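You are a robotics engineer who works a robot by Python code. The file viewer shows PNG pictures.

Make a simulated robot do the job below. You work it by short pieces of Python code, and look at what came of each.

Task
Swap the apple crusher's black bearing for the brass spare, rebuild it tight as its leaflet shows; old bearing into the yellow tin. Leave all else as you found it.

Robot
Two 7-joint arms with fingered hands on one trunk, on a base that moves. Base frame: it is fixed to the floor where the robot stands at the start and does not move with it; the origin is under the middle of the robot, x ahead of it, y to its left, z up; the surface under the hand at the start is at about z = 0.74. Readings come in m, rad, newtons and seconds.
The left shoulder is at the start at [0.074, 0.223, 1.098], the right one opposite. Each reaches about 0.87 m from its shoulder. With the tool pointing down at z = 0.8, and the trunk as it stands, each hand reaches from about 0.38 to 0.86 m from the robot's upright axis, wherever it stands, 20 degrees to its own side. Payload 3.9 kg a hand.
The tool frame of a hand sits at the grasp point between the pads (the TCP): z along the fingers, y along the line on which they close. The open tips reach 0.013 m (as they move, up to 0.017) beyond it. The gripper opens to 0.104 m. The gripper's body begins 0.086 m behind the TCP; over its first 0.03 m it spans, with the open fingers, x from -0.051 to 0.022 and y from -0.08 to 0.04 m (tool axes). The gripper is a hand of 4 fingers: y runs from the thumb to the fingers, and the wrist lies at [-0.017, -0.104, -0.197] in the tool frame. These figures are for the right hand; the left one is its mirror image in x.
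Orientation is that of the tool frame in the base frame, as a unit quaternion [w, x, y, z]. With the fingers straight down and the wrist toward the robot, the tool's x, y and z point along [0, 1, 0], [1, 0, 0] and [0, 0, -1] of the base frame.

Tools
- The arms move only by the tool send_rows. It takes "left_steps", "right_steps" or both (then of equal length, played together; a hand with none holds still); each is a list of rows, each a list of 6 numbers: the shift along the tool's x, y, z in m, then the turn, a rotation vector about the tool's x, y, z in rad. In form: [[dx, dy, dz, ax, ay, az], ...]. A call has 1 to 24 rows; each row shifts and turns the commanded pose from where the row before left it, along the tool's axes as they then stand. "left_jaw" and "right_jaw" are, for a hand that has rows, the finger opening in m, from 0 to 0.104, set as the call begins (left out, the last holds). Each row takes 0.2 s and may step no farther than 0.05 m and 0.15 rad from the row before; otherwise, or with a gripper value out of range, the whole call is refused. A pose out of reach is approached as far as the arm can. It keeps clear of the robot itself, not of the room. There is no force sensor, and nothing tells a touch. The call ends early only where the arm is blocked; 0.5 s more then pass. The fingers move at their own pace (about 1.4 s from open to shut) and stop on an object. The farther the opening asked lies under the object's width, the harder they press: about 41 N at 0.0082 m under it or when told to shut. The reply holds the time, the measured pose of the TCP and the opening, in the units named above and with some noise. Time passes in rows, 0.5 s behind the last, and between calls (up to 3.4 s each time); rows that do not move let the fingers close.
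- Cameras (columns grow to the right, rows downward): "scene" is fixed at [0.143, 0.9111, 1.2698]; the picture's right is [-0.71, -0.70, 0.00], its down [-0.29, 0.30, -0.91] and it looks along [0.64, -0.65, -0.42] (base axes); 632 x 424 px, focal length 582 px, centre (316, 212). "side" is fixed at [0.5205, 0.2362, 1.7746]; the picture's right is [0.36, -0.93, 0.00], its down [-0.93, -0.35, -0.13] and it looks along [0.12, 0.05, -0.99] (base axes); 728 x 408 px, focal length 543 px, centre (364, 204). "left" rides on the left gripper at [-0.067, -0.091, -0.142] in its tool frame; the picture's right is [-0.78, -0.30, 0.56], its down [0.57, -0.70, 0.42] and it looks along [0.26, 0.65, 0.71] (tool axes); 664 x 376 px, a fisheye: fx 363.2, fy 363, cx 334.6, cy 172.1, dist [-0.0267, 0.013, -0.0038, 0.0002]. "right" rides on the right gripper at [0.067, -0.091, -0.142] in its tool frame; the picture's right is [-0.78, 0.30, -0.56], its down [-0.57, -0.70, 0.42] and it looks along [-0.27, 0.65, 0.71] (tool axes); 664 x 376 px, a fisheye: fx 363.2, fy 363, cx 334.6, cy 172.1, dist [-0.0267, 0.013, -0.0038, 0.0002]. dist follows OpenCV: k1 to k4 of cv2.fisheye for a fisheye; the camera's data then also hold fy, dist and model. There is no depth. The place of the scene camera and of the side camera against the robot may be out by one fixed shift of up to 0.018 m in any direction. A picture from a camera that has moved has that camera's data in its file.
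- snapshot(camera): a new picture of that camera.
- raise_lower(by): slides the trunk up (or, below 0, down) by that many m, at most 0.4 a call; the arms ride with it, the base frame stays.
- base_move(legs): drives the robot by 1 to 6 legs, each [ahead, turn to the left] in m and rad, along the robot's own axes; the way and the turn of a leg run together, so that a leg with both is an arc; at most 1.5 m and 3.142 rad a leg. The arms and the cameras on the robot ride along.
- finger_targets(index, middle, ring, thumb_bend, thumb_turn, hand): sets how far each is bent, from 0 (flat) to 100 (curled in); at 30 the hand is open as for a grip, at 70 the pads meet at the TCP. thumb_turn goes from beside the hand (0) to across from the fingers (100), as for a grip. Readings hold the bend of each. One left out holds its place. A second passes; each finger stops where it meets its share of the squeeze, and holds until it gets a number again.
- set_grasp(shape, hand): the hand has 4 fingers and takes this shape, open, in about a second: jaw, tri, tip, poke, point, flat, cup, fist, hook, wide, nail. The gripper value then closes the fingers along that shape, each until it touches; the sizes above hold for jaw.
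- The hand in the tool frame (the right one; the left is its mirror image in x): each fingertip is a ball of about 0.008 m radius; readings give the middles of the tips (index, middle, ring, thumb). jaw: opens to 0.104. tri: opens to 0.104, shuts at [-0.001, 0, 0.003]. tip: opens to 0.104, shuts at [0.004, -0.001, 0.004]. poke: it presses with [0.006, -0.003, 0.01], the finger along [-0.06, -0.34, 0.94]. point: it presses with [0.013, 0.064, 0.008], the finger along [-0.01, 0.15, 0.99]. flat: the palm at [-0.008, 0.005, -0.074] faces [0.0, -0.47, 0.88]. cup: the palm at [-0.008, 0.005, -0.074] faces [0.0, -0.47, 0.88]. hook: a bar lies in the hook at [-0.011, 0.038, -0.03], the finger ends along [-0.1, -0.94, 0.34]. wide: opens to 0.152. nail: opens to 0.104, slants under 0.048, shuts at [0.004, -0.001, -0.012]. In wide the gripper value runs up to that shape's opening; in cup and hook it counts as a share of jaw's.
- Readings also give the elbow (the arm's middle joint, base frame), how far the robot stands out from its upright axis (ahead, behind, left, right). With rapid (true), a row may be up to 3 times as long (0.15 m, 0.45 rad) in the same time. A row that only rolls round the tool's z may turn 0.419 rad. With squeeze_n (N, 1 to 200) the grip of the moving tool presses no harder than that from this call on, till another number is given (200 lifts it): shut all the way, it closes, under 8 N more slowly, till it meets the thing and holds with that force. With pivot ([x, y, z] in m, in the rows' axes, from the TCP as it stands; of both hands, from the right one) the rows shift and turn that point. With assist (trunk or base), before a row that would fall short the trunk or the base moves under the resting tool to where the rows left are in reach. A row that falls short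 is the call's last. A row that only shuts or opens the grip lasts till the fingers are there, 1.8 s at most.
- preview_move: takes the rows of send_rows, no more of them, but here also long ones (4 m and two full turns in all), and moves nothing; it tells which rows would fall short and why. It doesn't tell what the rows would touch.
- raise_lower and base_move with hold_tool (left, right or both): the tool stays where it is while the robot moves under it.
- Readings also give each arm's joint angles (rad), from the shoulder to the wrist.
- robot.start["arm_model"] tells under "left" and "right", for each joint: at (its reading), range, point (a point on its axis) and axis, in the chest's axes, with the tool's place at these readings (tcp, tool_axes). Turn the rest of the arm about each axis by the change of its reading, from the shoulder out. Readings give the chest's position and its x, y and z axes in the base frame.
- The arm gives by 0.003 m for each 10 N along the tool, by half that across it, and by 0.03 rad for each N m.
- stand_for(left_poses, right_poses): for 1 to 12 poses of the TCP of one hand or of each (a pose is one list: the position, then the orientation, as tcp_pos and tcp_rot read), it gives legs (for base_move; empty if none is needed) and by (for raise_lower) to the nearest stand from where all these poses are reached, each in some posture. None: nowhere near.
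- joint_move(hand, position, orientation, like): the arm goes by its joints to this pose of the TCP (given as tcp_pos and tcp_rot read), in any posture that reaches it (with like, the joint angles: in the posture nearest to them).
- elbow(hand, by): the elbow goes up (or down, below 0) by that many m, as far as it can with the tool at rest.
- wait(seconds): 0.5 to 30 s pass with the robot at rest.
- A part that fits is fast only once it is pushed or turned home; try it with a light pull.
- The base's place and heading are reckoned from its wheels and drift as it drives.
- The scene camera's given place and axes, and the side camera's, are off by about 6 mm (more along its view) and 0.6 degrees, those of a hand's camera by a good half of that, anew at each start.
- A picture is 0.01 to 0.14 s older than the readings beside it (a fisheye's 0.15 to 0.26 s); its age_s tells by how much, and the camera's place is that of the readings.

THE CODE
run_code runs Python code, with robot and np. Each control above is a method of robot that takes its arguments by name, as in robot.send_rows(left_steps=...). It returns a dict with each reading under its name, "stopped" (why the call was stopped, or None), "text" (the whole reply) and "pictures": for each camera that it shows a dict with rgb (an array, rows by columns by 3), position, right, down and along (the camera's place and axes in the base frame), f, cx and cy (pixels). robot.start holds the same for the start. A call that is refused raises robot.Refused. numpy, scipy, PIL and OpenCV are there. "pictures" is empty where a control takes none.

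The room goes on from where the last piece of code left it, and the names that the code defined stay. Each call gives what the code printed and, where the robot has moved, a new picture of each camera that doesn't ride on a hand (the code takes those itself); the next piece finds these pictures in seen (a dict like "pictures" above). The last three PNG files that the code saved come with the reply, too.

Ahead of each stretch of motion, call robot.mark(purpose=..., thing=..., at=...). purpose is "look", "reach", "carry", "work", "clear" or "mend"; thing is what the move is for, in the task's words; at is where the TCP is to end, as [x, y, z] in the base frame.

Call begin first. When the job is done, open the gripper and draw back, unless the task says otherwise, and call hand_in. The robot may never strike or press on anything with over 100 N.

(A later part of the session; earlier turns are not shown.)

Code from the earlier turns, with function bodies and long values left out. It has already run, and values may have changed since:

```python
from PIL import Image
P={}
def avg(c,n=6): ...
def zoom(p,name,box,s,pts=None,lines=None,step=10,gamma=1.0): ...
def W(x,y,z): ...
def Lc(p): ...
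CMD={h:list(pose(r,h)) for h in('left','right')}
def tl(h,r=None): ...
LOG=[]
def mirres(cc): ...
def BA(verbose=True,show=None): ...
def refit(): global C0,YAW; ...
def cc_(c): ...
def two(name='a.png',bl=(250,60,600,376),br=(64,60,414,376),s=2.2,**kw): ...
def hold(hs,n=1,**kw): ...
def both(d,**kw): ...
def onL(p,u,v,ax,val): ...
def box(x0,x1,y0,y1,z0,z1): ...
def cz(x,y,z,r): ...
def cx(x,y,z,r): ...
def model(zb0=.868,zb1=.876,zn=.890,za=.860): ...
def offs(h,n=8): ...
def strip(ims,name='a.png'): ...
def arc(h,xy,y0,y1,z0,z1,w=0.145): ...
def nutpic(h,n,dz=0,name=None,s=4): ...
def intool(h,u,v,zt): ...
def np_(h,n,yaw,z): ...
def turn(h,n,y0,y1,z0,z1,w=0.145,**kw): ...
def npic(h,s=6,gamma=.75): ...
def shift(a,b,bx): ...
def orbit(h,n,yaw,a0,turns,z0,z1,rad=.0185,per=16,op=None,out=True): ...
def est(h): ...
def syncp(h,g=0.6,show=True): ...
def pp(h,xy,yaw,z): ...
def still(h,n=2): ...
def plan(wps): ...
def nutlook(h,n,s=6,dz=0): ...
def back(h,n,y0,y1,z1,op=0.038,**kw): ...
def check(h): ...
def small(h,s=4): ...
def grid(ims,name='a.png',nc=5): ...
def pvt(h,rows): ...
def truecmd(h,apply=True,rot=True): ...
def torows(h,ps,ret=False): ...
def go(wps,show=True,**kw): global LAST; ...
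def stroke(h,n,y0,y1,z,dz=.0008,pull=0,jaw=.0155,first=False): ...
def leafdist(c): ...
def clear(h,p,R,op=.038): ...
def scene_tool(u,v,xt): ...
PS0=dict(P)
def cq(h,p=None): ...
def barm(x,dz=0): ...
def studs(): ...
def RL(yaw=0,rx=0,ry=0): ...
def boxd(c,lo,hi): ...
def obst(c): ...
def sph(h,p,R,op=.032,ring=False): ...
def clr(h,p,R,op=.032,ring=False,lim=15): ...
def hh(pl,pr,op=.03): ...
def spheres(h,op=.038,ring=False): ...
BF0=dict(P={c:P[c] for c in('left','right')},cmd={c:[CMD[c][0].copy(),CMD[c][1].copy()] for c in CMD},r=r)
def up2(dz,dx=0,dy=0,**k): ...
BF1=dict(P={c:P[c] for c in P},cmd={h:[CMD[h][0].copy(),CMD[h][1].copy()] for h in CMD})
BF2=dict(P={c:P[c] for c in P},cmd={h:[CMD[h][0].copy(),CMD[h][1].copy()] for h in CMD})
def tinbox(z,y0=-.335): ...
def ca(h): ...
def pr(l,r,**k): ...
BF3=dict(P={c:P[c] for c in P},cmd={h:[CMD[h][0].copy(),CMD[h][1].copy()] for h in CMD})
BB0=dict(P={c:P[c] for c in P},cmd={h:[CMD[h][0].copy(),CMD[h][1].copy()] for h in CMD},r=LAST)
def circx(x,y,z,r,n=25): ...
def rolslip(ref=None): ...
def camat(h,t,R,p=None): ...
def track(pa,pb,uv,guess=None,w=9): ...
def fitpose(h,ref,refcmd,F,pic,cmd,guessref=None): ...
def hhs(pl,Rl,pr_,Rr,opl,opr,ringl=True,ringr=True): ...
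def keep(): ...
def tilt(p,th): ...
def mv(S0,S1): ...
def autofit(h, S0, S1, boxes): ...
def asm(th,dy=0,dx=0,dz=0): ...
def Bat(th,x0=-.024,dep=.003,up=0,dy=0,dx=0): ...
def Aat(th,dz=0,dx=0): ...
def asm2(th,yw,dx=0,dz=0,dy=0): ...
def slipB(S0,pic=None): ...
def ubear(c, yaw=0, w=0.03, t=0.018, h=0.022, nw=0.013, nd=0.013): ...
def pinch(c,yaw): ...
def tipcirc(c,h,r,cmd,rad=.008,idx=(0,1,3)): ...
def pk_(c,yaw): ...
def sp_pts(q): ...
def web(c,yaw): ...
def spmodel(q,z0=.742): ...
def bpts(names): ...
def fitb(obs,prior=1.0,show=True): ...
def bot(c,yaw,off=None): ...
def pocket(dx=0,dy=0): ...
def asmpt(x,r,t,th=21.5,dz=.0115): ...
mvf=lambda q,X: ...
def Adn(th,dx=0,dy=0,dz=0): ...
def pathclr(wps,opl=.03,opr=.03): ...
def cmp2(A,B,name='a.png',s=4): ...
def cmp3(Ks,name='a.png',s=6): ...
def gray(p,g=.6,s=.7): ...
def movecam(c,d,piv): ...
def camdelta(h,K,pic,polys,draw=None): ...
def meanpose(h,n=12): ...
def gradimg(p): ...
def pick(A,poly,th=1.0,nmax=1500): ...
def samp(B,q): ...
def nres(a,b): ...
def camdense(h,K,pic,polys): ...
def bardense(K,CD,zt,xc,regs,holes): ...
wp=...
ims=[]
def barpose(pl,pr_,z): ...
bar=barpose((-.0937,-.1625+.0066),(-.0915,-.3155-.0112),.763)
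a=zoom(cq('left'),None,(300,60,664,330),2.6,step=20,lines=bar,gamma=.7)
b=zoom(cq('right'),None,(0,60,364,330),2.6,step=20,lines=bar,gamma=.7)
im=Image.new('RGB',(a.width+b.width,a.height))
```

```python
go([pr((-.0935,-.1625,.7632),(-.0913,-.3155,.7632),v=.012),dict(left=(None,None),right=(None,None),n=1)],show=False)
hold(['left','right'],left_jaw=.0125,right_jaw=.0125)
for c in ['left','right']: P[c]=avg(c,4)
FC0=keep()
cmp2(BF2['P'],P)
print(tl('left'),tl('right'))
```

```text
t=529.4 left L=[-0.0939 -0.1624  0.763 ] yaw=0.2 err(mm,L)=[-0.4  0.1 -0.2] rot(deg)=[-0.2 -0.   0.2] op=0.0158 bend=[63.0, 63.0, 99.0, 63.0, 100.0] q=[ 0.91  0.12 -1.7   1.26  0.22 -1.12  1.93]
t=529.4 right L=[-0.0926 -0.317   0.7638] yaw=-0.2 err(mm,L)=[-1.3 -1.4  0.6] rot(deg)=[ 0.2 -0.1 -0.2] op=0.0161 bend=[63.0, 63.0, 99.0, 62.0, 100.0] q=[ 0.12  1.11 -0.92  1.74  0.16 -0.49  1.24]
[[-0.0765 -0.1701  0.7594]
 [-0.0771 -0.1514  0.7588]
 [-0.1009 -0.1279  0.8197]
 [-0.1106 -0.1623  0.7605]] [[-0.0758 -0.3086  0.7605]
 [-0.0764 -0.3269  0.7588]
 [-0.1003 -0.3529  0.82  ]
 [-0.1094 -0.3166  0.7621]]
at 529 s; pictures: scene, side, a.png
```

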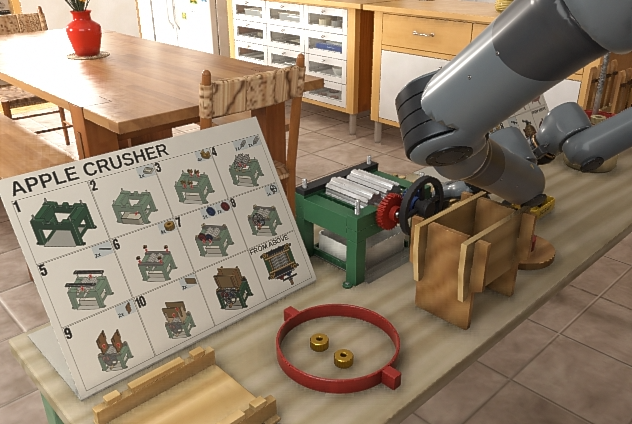

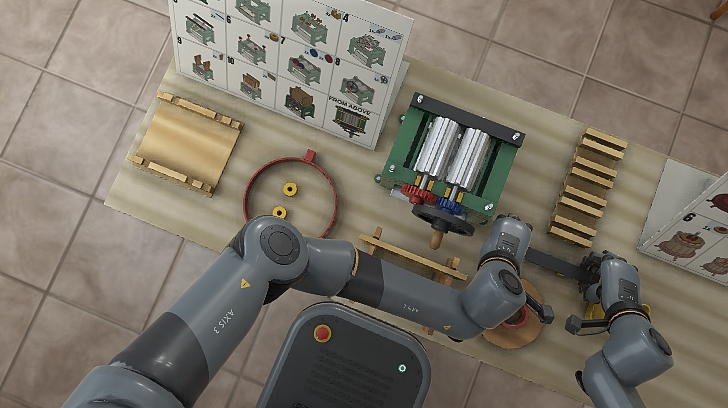

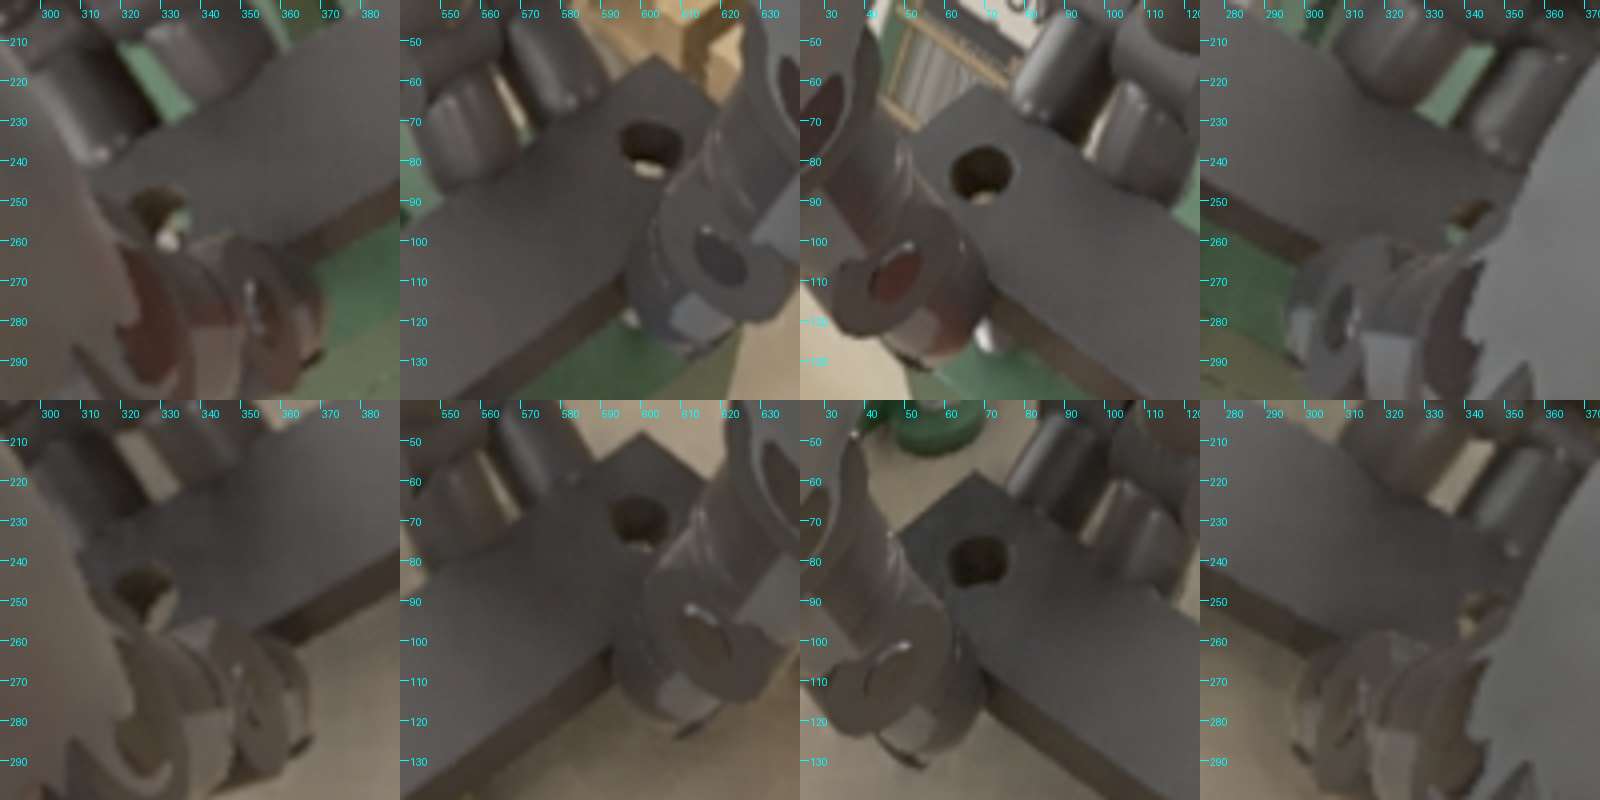

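```python
robot.mark(purpose='carry',thing='front black bar',at=W(-.0622,.078,.8815).tolist())
wp=[pr((-.0932,-.1615,.785),(-.091,-.3145,.785),v=.011),pr((-.085,-.16,.88),(-.084,-.313,.88),v=.033),pr((-.07,-.135,.935),(-.07,-.288,.935),v=.033),pr((-.06,.02,.943),(-.06,-.133,.943),v=.04),pr((-.0622,.072,.932),(-.0625,-.081,.932),v=.028),pr((-.0622,.078,.9075),(-.0625,-.075,.9075),v=.013),dict(left=(None,None),right=(None,None),n=1)]
go(wp)
for c in ['left','right','side','scene']: P[c]=avg(c,4)
FC1=keep()
ims=[]
for h in ('left','right'):
    a=gray(BF2['P'][h]); b=gray(P[h]); o=np.dstack([a,b,b]).astype(np.uint8)
    ims.append(zoom(dict(rgb=o),None,(300,0,664,376) if h=='left' else (0,0,364,376),2.5,step=0))
im=Image.new('RGB',(1820,940)); im.paste(ims[0],(0,0)); im.paste(ims[1],(910,0)); im.save('b.png')
ims=[zoom(BF2['P'][h],None,(300,0,664,376) if h=='left' else (0,0,364,376),2.5,step=20,gamma=.7) for h in ('left','right')]
im=Image.new('RGB',(1820,940)); im.paste(ims[0],(0,0)); im.paste(ims[1],(910,0)); im.save('a.png')
```

```text
t=533.0 left L=[-0.0608  0.0789  0.9077] yaw=-0.1 err(mm,L)=[1.4 0.9 0.2] rot(deg)=[-0.1  0.  -0.1] op=0.017 bend=[63.0, 63.0, 100.0, 63.0, 100.0] q=[ 0.85  1.03 -1.42  2.11  0.32 -1.12  1.65]
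t=533.0 right L=[-0.062  -0.0768  0.9086] yaw=-0.2 err(mm,L)=[ 0.4 -1.8  1.1] rot(deg)=[ 0.  -0.1 -0.2] op=0.0176 bend=[63.0, 63.0, 100.0, 62.0, 100.0] q=[ 0.57  0.82 -1.11  2.05  0.24 -1.23  1.39]
at 533 s; pictures: scene, side, b.png, a.png
```

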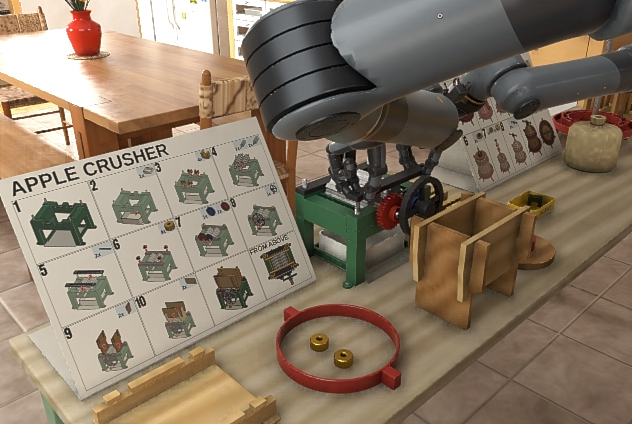

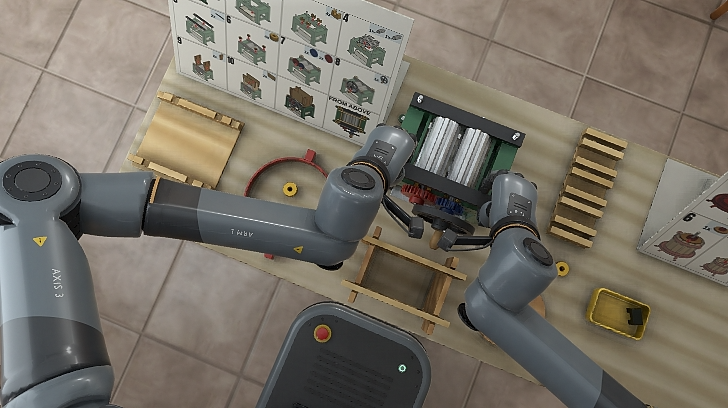

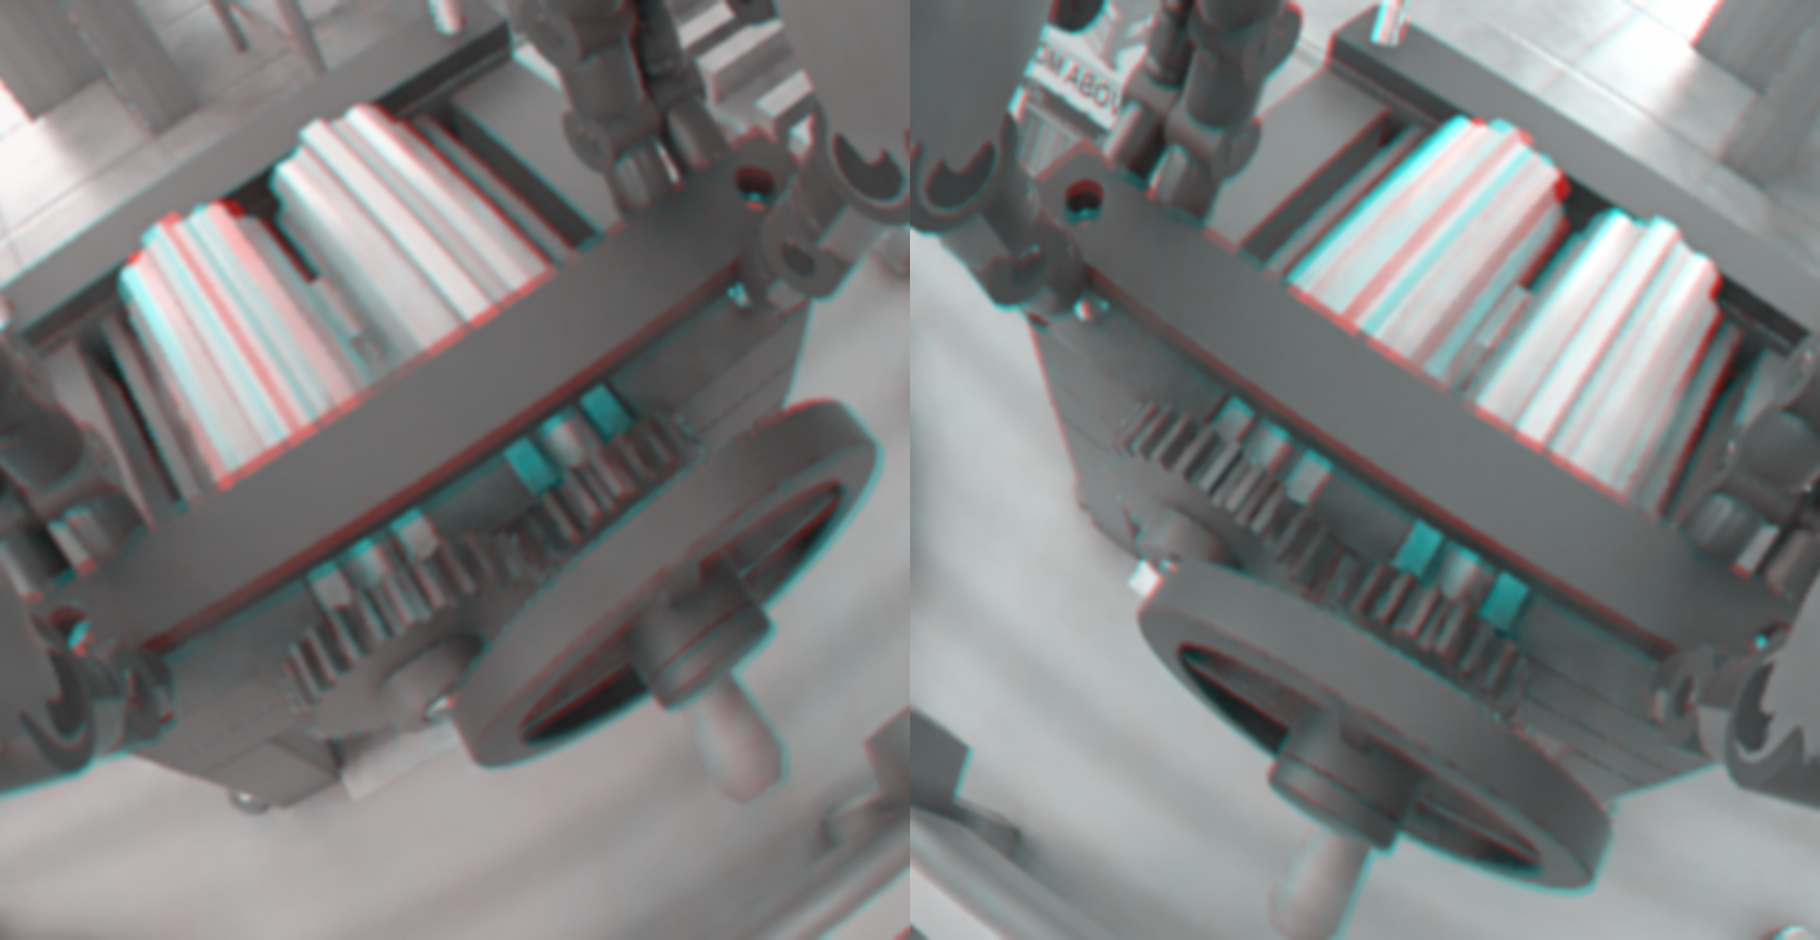

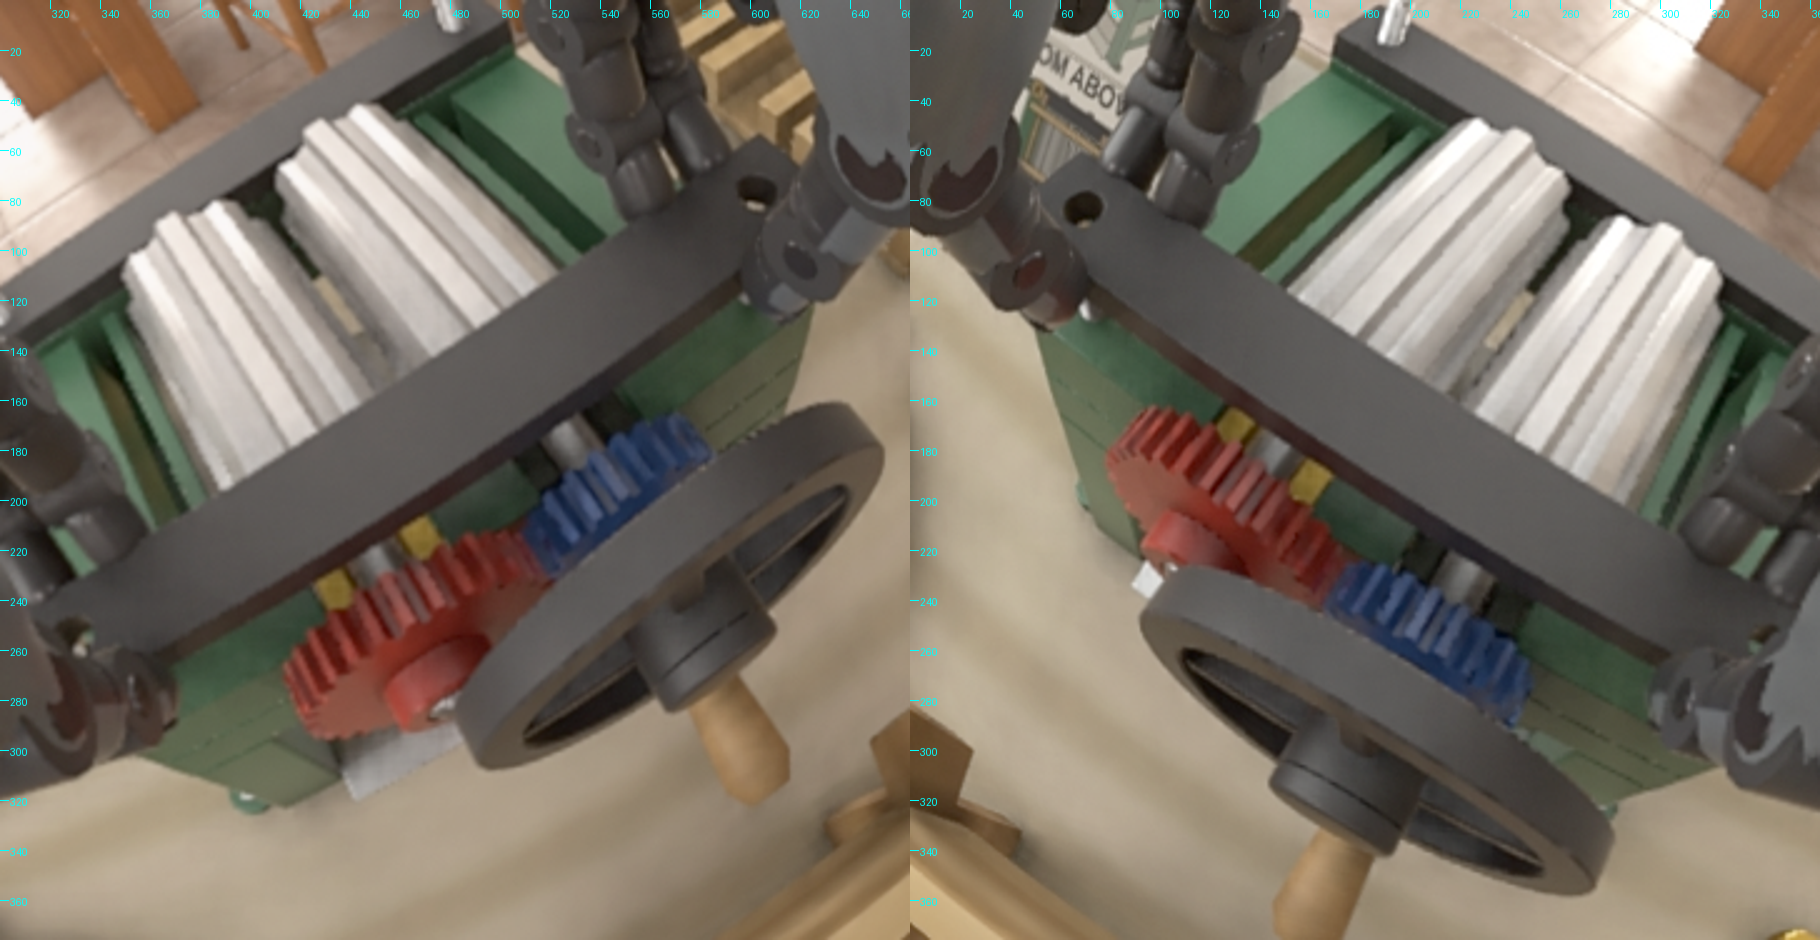

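```python
polyL=[([(302,5),(440,5),(425,25),(302,100)],0.0),
       ([(468,44),(504,20),(522,45),(520,75),(540,92),(528,100)],.866),
       ([(470,2),(488,2),(488,15),(470,15)],.885),
       ([(318,142),(345,122),(378,198),(360,205)],.866),
       ([(365,275),(405,258),(412,300),(432,312),(412,328),(355,302)],.82),
       ([(575,152),(605,135),(628,130),(618,156),(590,172)],.85),
       ([(625,280),(662,280),(662,374),(570,374)],.897)]
polyR=[([(362,5),(230,5),(240,25),(362,100)],0.0),
       ([(208,50),(170,28),(140,65),(125,95),(145,112)],.866),
       ([(184,2),(204,2),(204,20),(184,20)],.885),
       ([(348,142),(325,126),(292,205),(310,200),(335,165)],.866),
       ([(48,135),(62,135),(90,155),(74,180),(90,218),(64,205)],.83),
       ([(252,262),(295,280),(320,305),(280,322),(255,295)],.84),
       ([(2,280),(50,325),(100,374),(2,374)],.897)]
CD={h:camdense(h,BF2,P[h],pl) for h,pl in (('left',polyL),('right',polyR))}
regL=[([(392,192),(545,88),(550,97),(397,202)],.9075),([(594,59),(603,50),(617,60),(614,68),(603,60),(596,68)],.9075),([(591,66),(613,66),(613,79),(591,79)],.9075),([(372,252),(592,103),(594,113),(375,261)],.9075),([(319,241),(338,241),(338,254),(319,254)],.9075)]
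regR=[([(300,205),(125,94),(120,103),(296,215)],.9075),([(78,62),(69,56),(53,68),(55,76),(69,68),(76,72)],.9075),([(58,73),(80,73),(80,86),(58,86)],.9075),([(292,254),(78,106),(76,115),(289,262)],.9075)]
bardense(BF2,CD,.9075,-.0623,dict(left=regL,right=regR),['FL','FR'])
def cmp4(Ks,name='a.png',s=6):
    bl=(572,45,642,135); br=(34,45,104,135)
    im=Image.new('RGB',(70*s*len(Ks),180*s))
    for j,K in enumerate(Ks):
        for i,(h,b) in enumerate([('left',bl),('right',br)]):
            im.paste(zoom(K[h],None,b,s,step=10,gamma=.65),(70*s*j,90*s*i))
    im.save(name)
cmp4([BF0['P'],BF1['P'],BF2['P'],P])
print('BF2 vs BF1 camera'); CDx={h:camdense(h,BF2,BF1['P'][h],pl) for h,pl in (('left',polyL),('right',polyR))} if False else None
```

```text
left [1500, 1500, 264, 1500, 1500, 831, 1500] dpos [-0.42 -0.77  0.91] drot [-0.03 -0.01 -0.13] res [0.22, 0.19, 0.2, 0.27, 0.62, 0.35, 0.36]
right [1500, 1500, 399, 1500, 1397, 1469, 1500] dpos [-0.29 -1.43 -0.1 ] drot [ 0.03  0.07 -0.3 ] res [0.19, 0.34, 0.31, 0.3, 0.2, 0.58, 0.2]
[(1500, 0.47), (239, 0.44), (317, 0.35), (1500, 0.24), (259, 0.37), (1500, 0.62), (280, 0.94), (319, 0.11), (1500, 0.22)]
FL [ 2.31 -0.03  1.09]
FR [-0.1  -0.    3.24]
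BF2 vs BF1 camera
at 533 s; pictures: a.png
```

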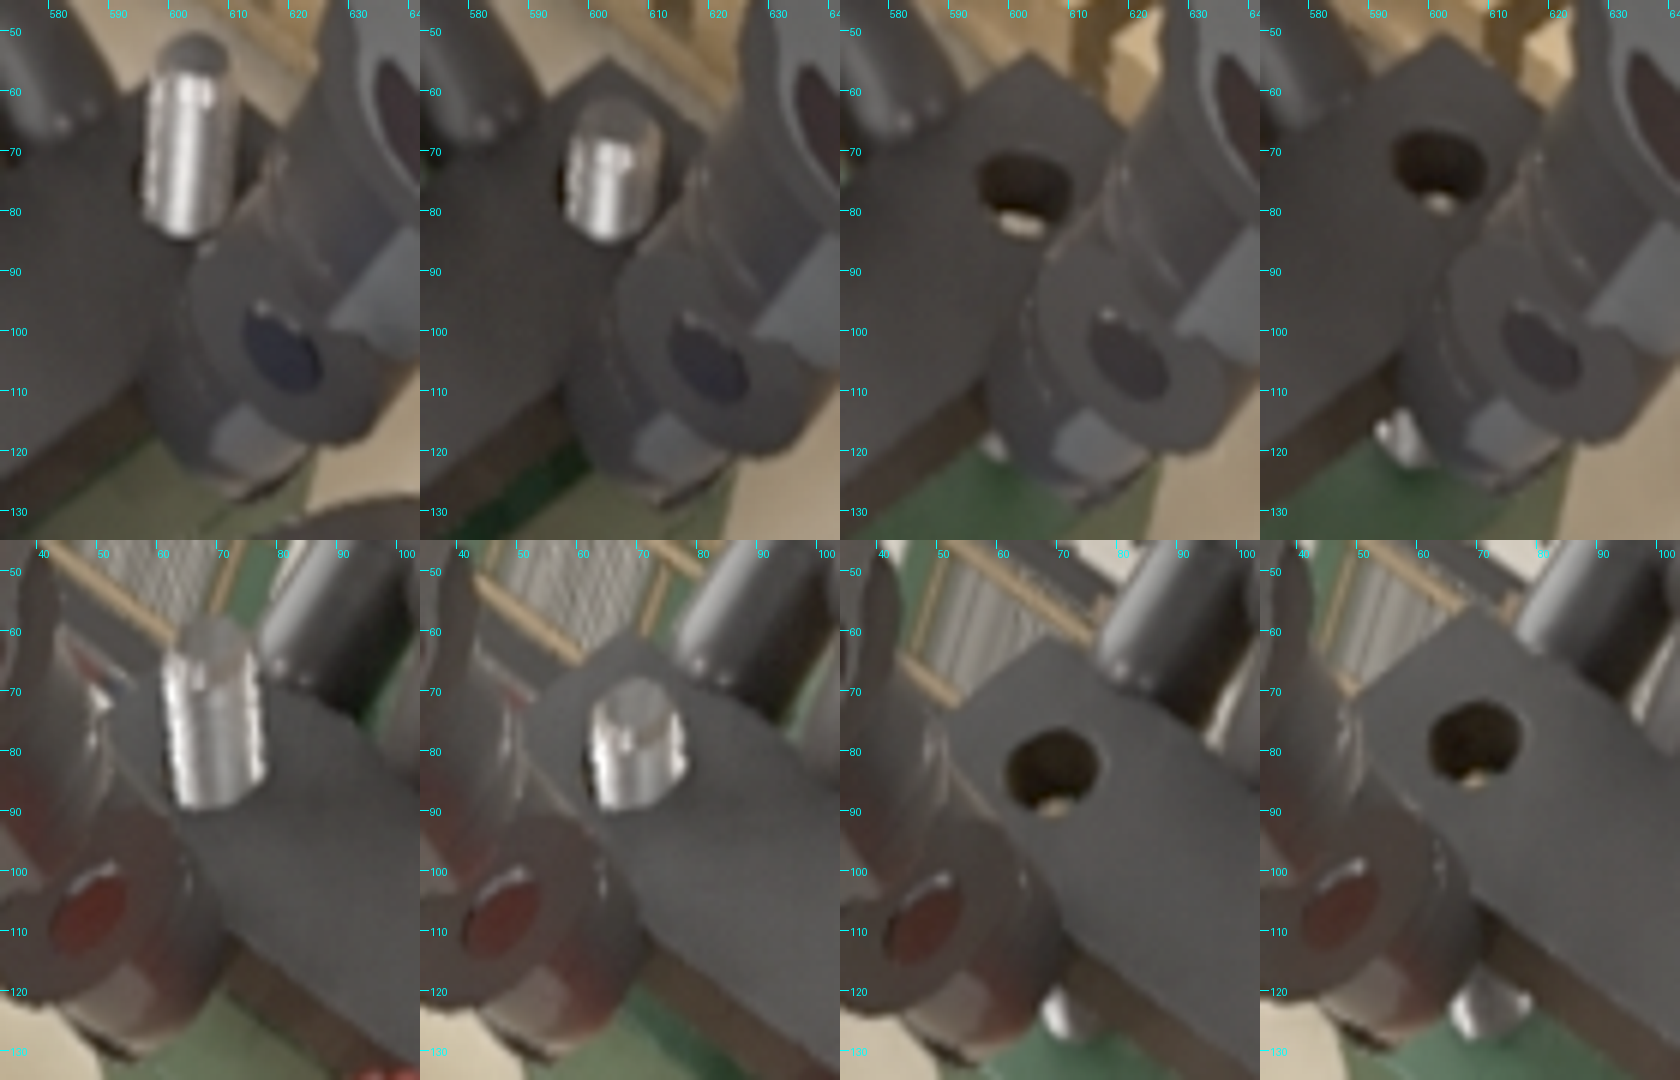

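```python
for c in ['left','right']: P[c]=avg(c,8)
CD={h:camdense(h,BF2,P[h],pl) for h,pl in (('left',polyL),('right',polyR))}
regL2=[regL[2],regL[3],regL[4]]; regR2=[regR[2],regR[3],([(334,246),(348,246),(346,256),(334,256)],.9075)]
bardense(BF2,CD,.9075,-.0623,dict(left=regL2,right=regR2),['FL','FR'])
bardense(BF2,CD,.9075,-.0623,dict(left=regL2[:2],right=regR2[:2]),['FL','FR'])
bardense(BF2,CD,.9075,-.0623,dict(left=[regL2[0],regL2[2]],right=[regR2[0],regR2[2]]),['FL','FR'])
for K in (BF0,BF1,BF2,FC1):
    if 'r' in K: print([np.round(np.array(K['r'][h+'_fingertips'])[[0,1,3],1]*1000,1).tolist() for h in CMD])
cmp2(BF2['P'],P)
a=[zoom(K['scene'],None,(325,165,425,225),9,step=10,gamma=.7) for K in (BF2['P'],P)]
b=[zoom(K['side'],None,(395,155,495,215),9,step=10,gamma=.7) for K in (BF2['P'],P)]
im=Image.new('RGB',(1800,1080)); im.paste(a[0],(0,0)); im.paste(a[1],(900,0)); im.paste(b[0],(0,540)); im.paste(b[1],(900,540)); im.save('b.png')
```

```text
left [1500, 1500, 264, 1500, 1500, 831, 1500] dpos [-0.43 -0.78  0.91] drot [-0.03 -0.01 -0.13] res [0.22, 0.19, 0.2, 0.27, 0.62, 0.35, 0.36]
right [1500, 1500, 399, 1500, 1397, 1469, 1500] dpos [-0.29 -1.41 -0.08] drot [ 0.02  0.07 -0.3 ] res [0.17, 0.34, 0.31, 0.3, 0.2, 0.58, 0.2]
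[(317, 0.17), (1500, 0.22), (259, 0.26), (319, 0.09), (1500, 0.23), (133, 0.54)]
FL [ 1.66 -0.93  2.35]
FR [ 0.07 -0.93  3.02]
[(317, 0.16), (1500, 0.2), (319, 0.09), (1500, 0.23)]
FL [2.31 0.03 1.19]
FR [-0.54  0.08  4.23]
[(317, 0.18), (259, 0.21), (319, 0.09), (133, 0.4)]
FL [ 1.01 -1.57  3.23]
FR [ 0.54 -1.57  2.06]
[[15.6, 17.1, -18.3], [17.2, 16.6, -17.7]]
[[17.3, 16.8, -16.7], [16.7, 16.2, -16.8]]
at 533 s; pictures: a.png, b.png
```

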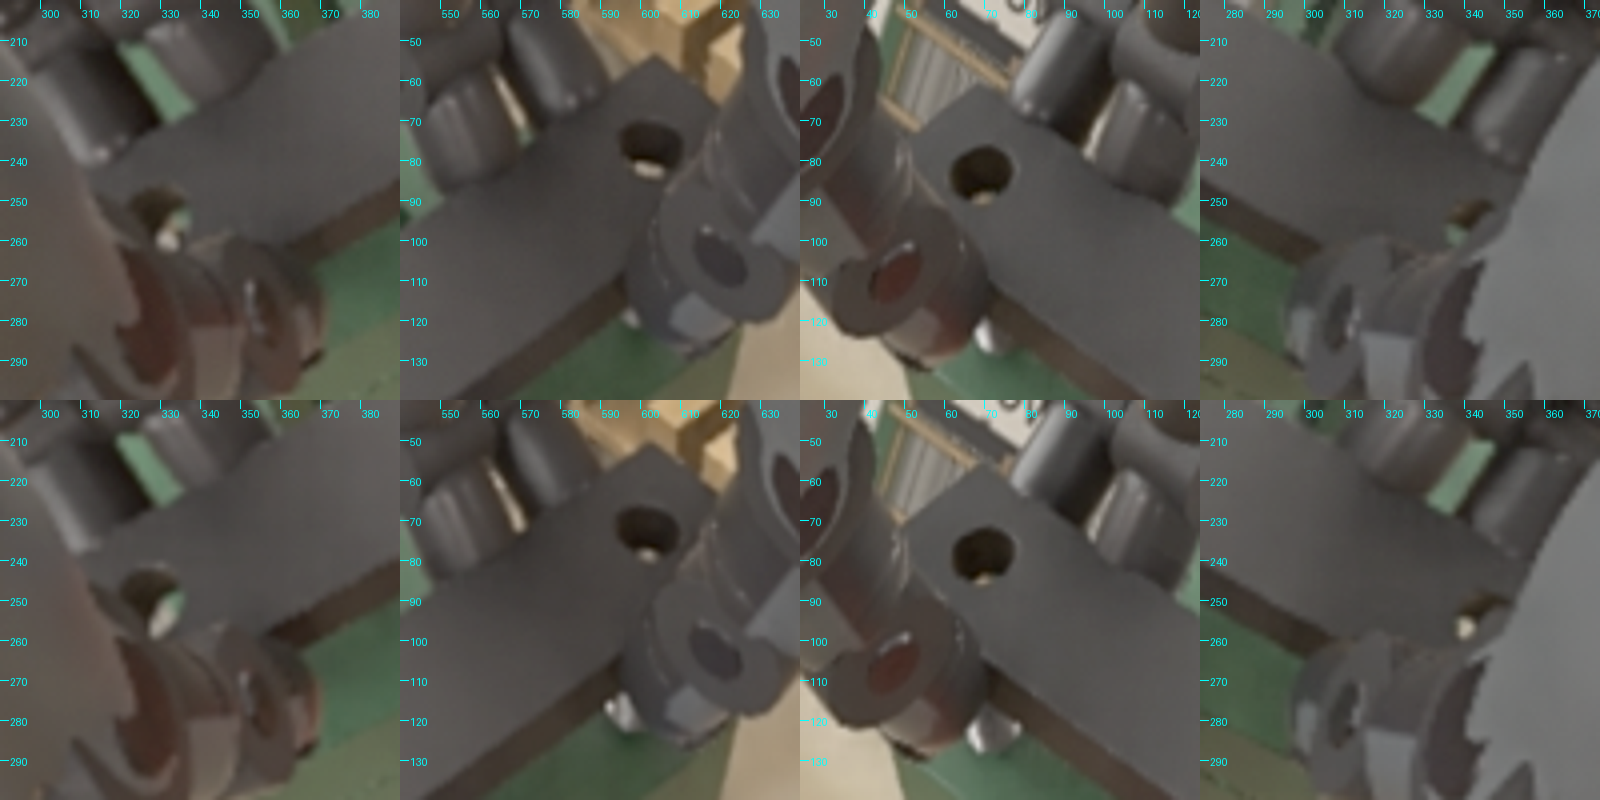

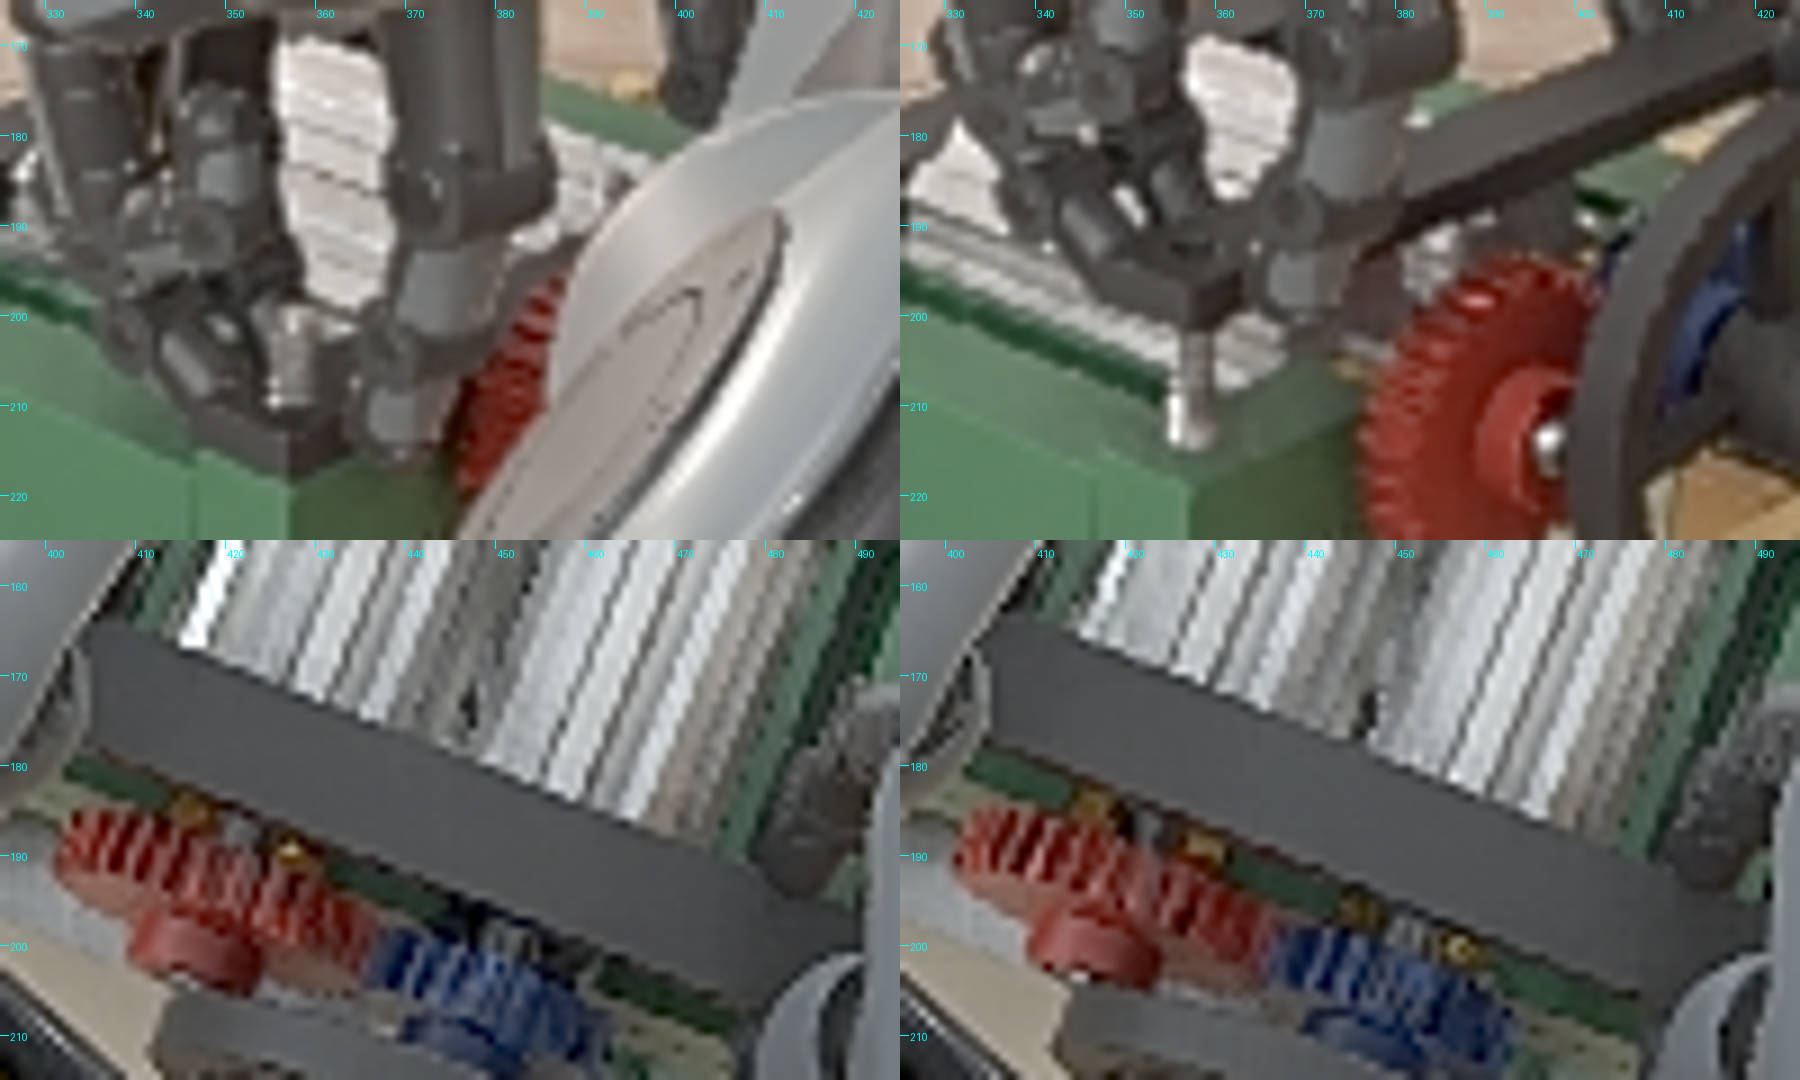

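```python
L_,R_2=(-.0636,.0789),(-.0626,-.0741)
go([pr((*L_,.9045),(*R_2,.904),n=1),pr((*L_,.8975),(*R_2,.897),n=2),pr((*L_,.8975),(*R_2,.897),n=1)])
for c in ['left','right']: P[c]=avg(c,4)
FC2=keep()
cmp4([BF1['P'],BF2['P'],FC1['P'],P])
```

```text
t=533.9 left L=[-0.0633  0.0796  0.8973] yaw=0.1 err(mm,L)=[ 0.3  0.6 -0.2] rot(deg)=[-0.1  0.   0.1] op=0.017 bend=[63.0, 63.0, 100.0, 63.0, 100.0] q=[ 0.84  1.02 -1.45  2.08  0.29 -1.09  1.67]
t=533.9 right L=[-0.0625 -0.0739  0.8985] yaw=-0.2 err(mm,L)=[0.1 0.2 1.5] rot(deg)=[ 0.1 -0.  -0.2] op=0.0176 bend=[63.0, 63.0, 100.0, 62.0, 100.0] q=[ 0.56  0.8  -1.13  2.02  0.22 -1.21  1.39]
at 534 s; pictures: scene, side, a.png
```

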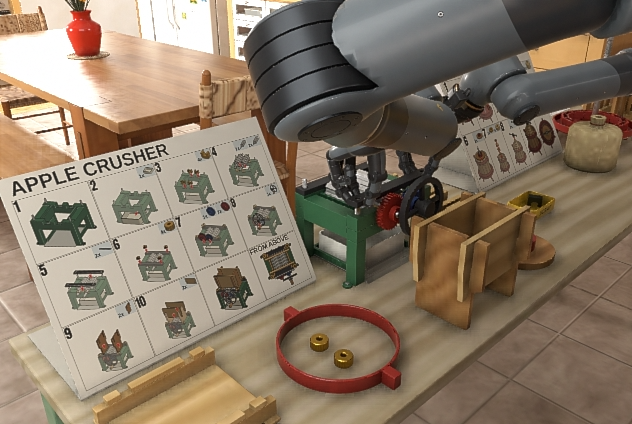

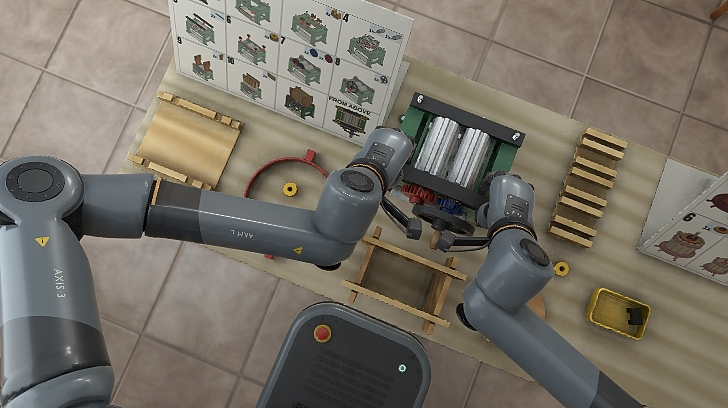

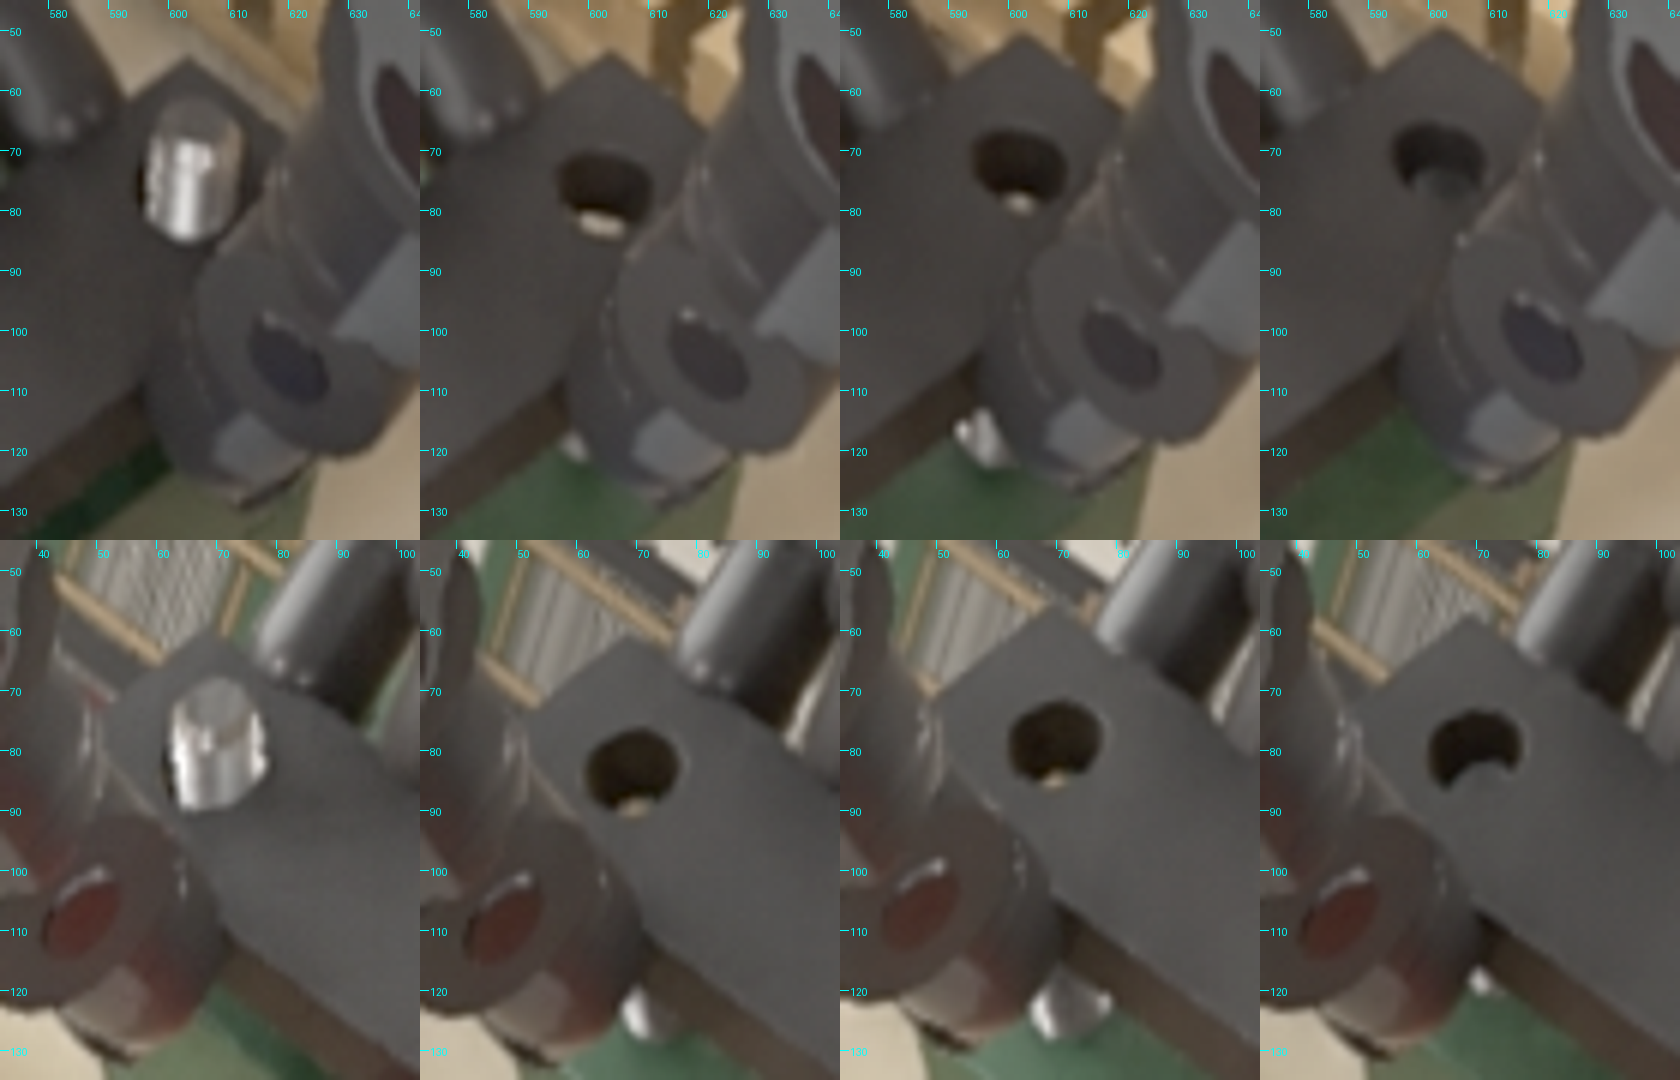

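```python
go([pr((*L_,.880),(*R_2,.8795),v=.005),pr((*L_,.880),(*R_2,.8795),n=1)])
for c in ['left','right','scene','side']: P[c]=avg(c,4)
FC3=keep()
cmp4([BF0['P'],P])
two('b.png',(300,0,664,376),(0,0,364,376),2.4,gamma=.75)
```

```text
t=535.1 left L=[-0.0631  0.0798  0.8801] yaw=0.1 err(mm,L)=[0.5 0.9 0.1] rot(deg)=[-0.1  0.2  0.1] op=0.017 bend=[63.0, 63.0, 100.0, 63.0, 100.0] q=[ 0.82  1.   -1.46  2.04  0.26 -1.08  1.68]
t=535.1 right L=[-0.0625 -0.0738  0.8797] yaw=-0.2 err(mm,L)=[0.1 0.2 0.2] rot(deg)=[ 0.  -0.1 -0.2] op=0.0177 bend=[63.0, 63.0, 100.0, 62.0, 100.0] q=[ 0.55  0.79 -1.16  1.98  0.19 -1.17  1.42]
at 535 s; pictures: scene, side, a.png, b.png
```

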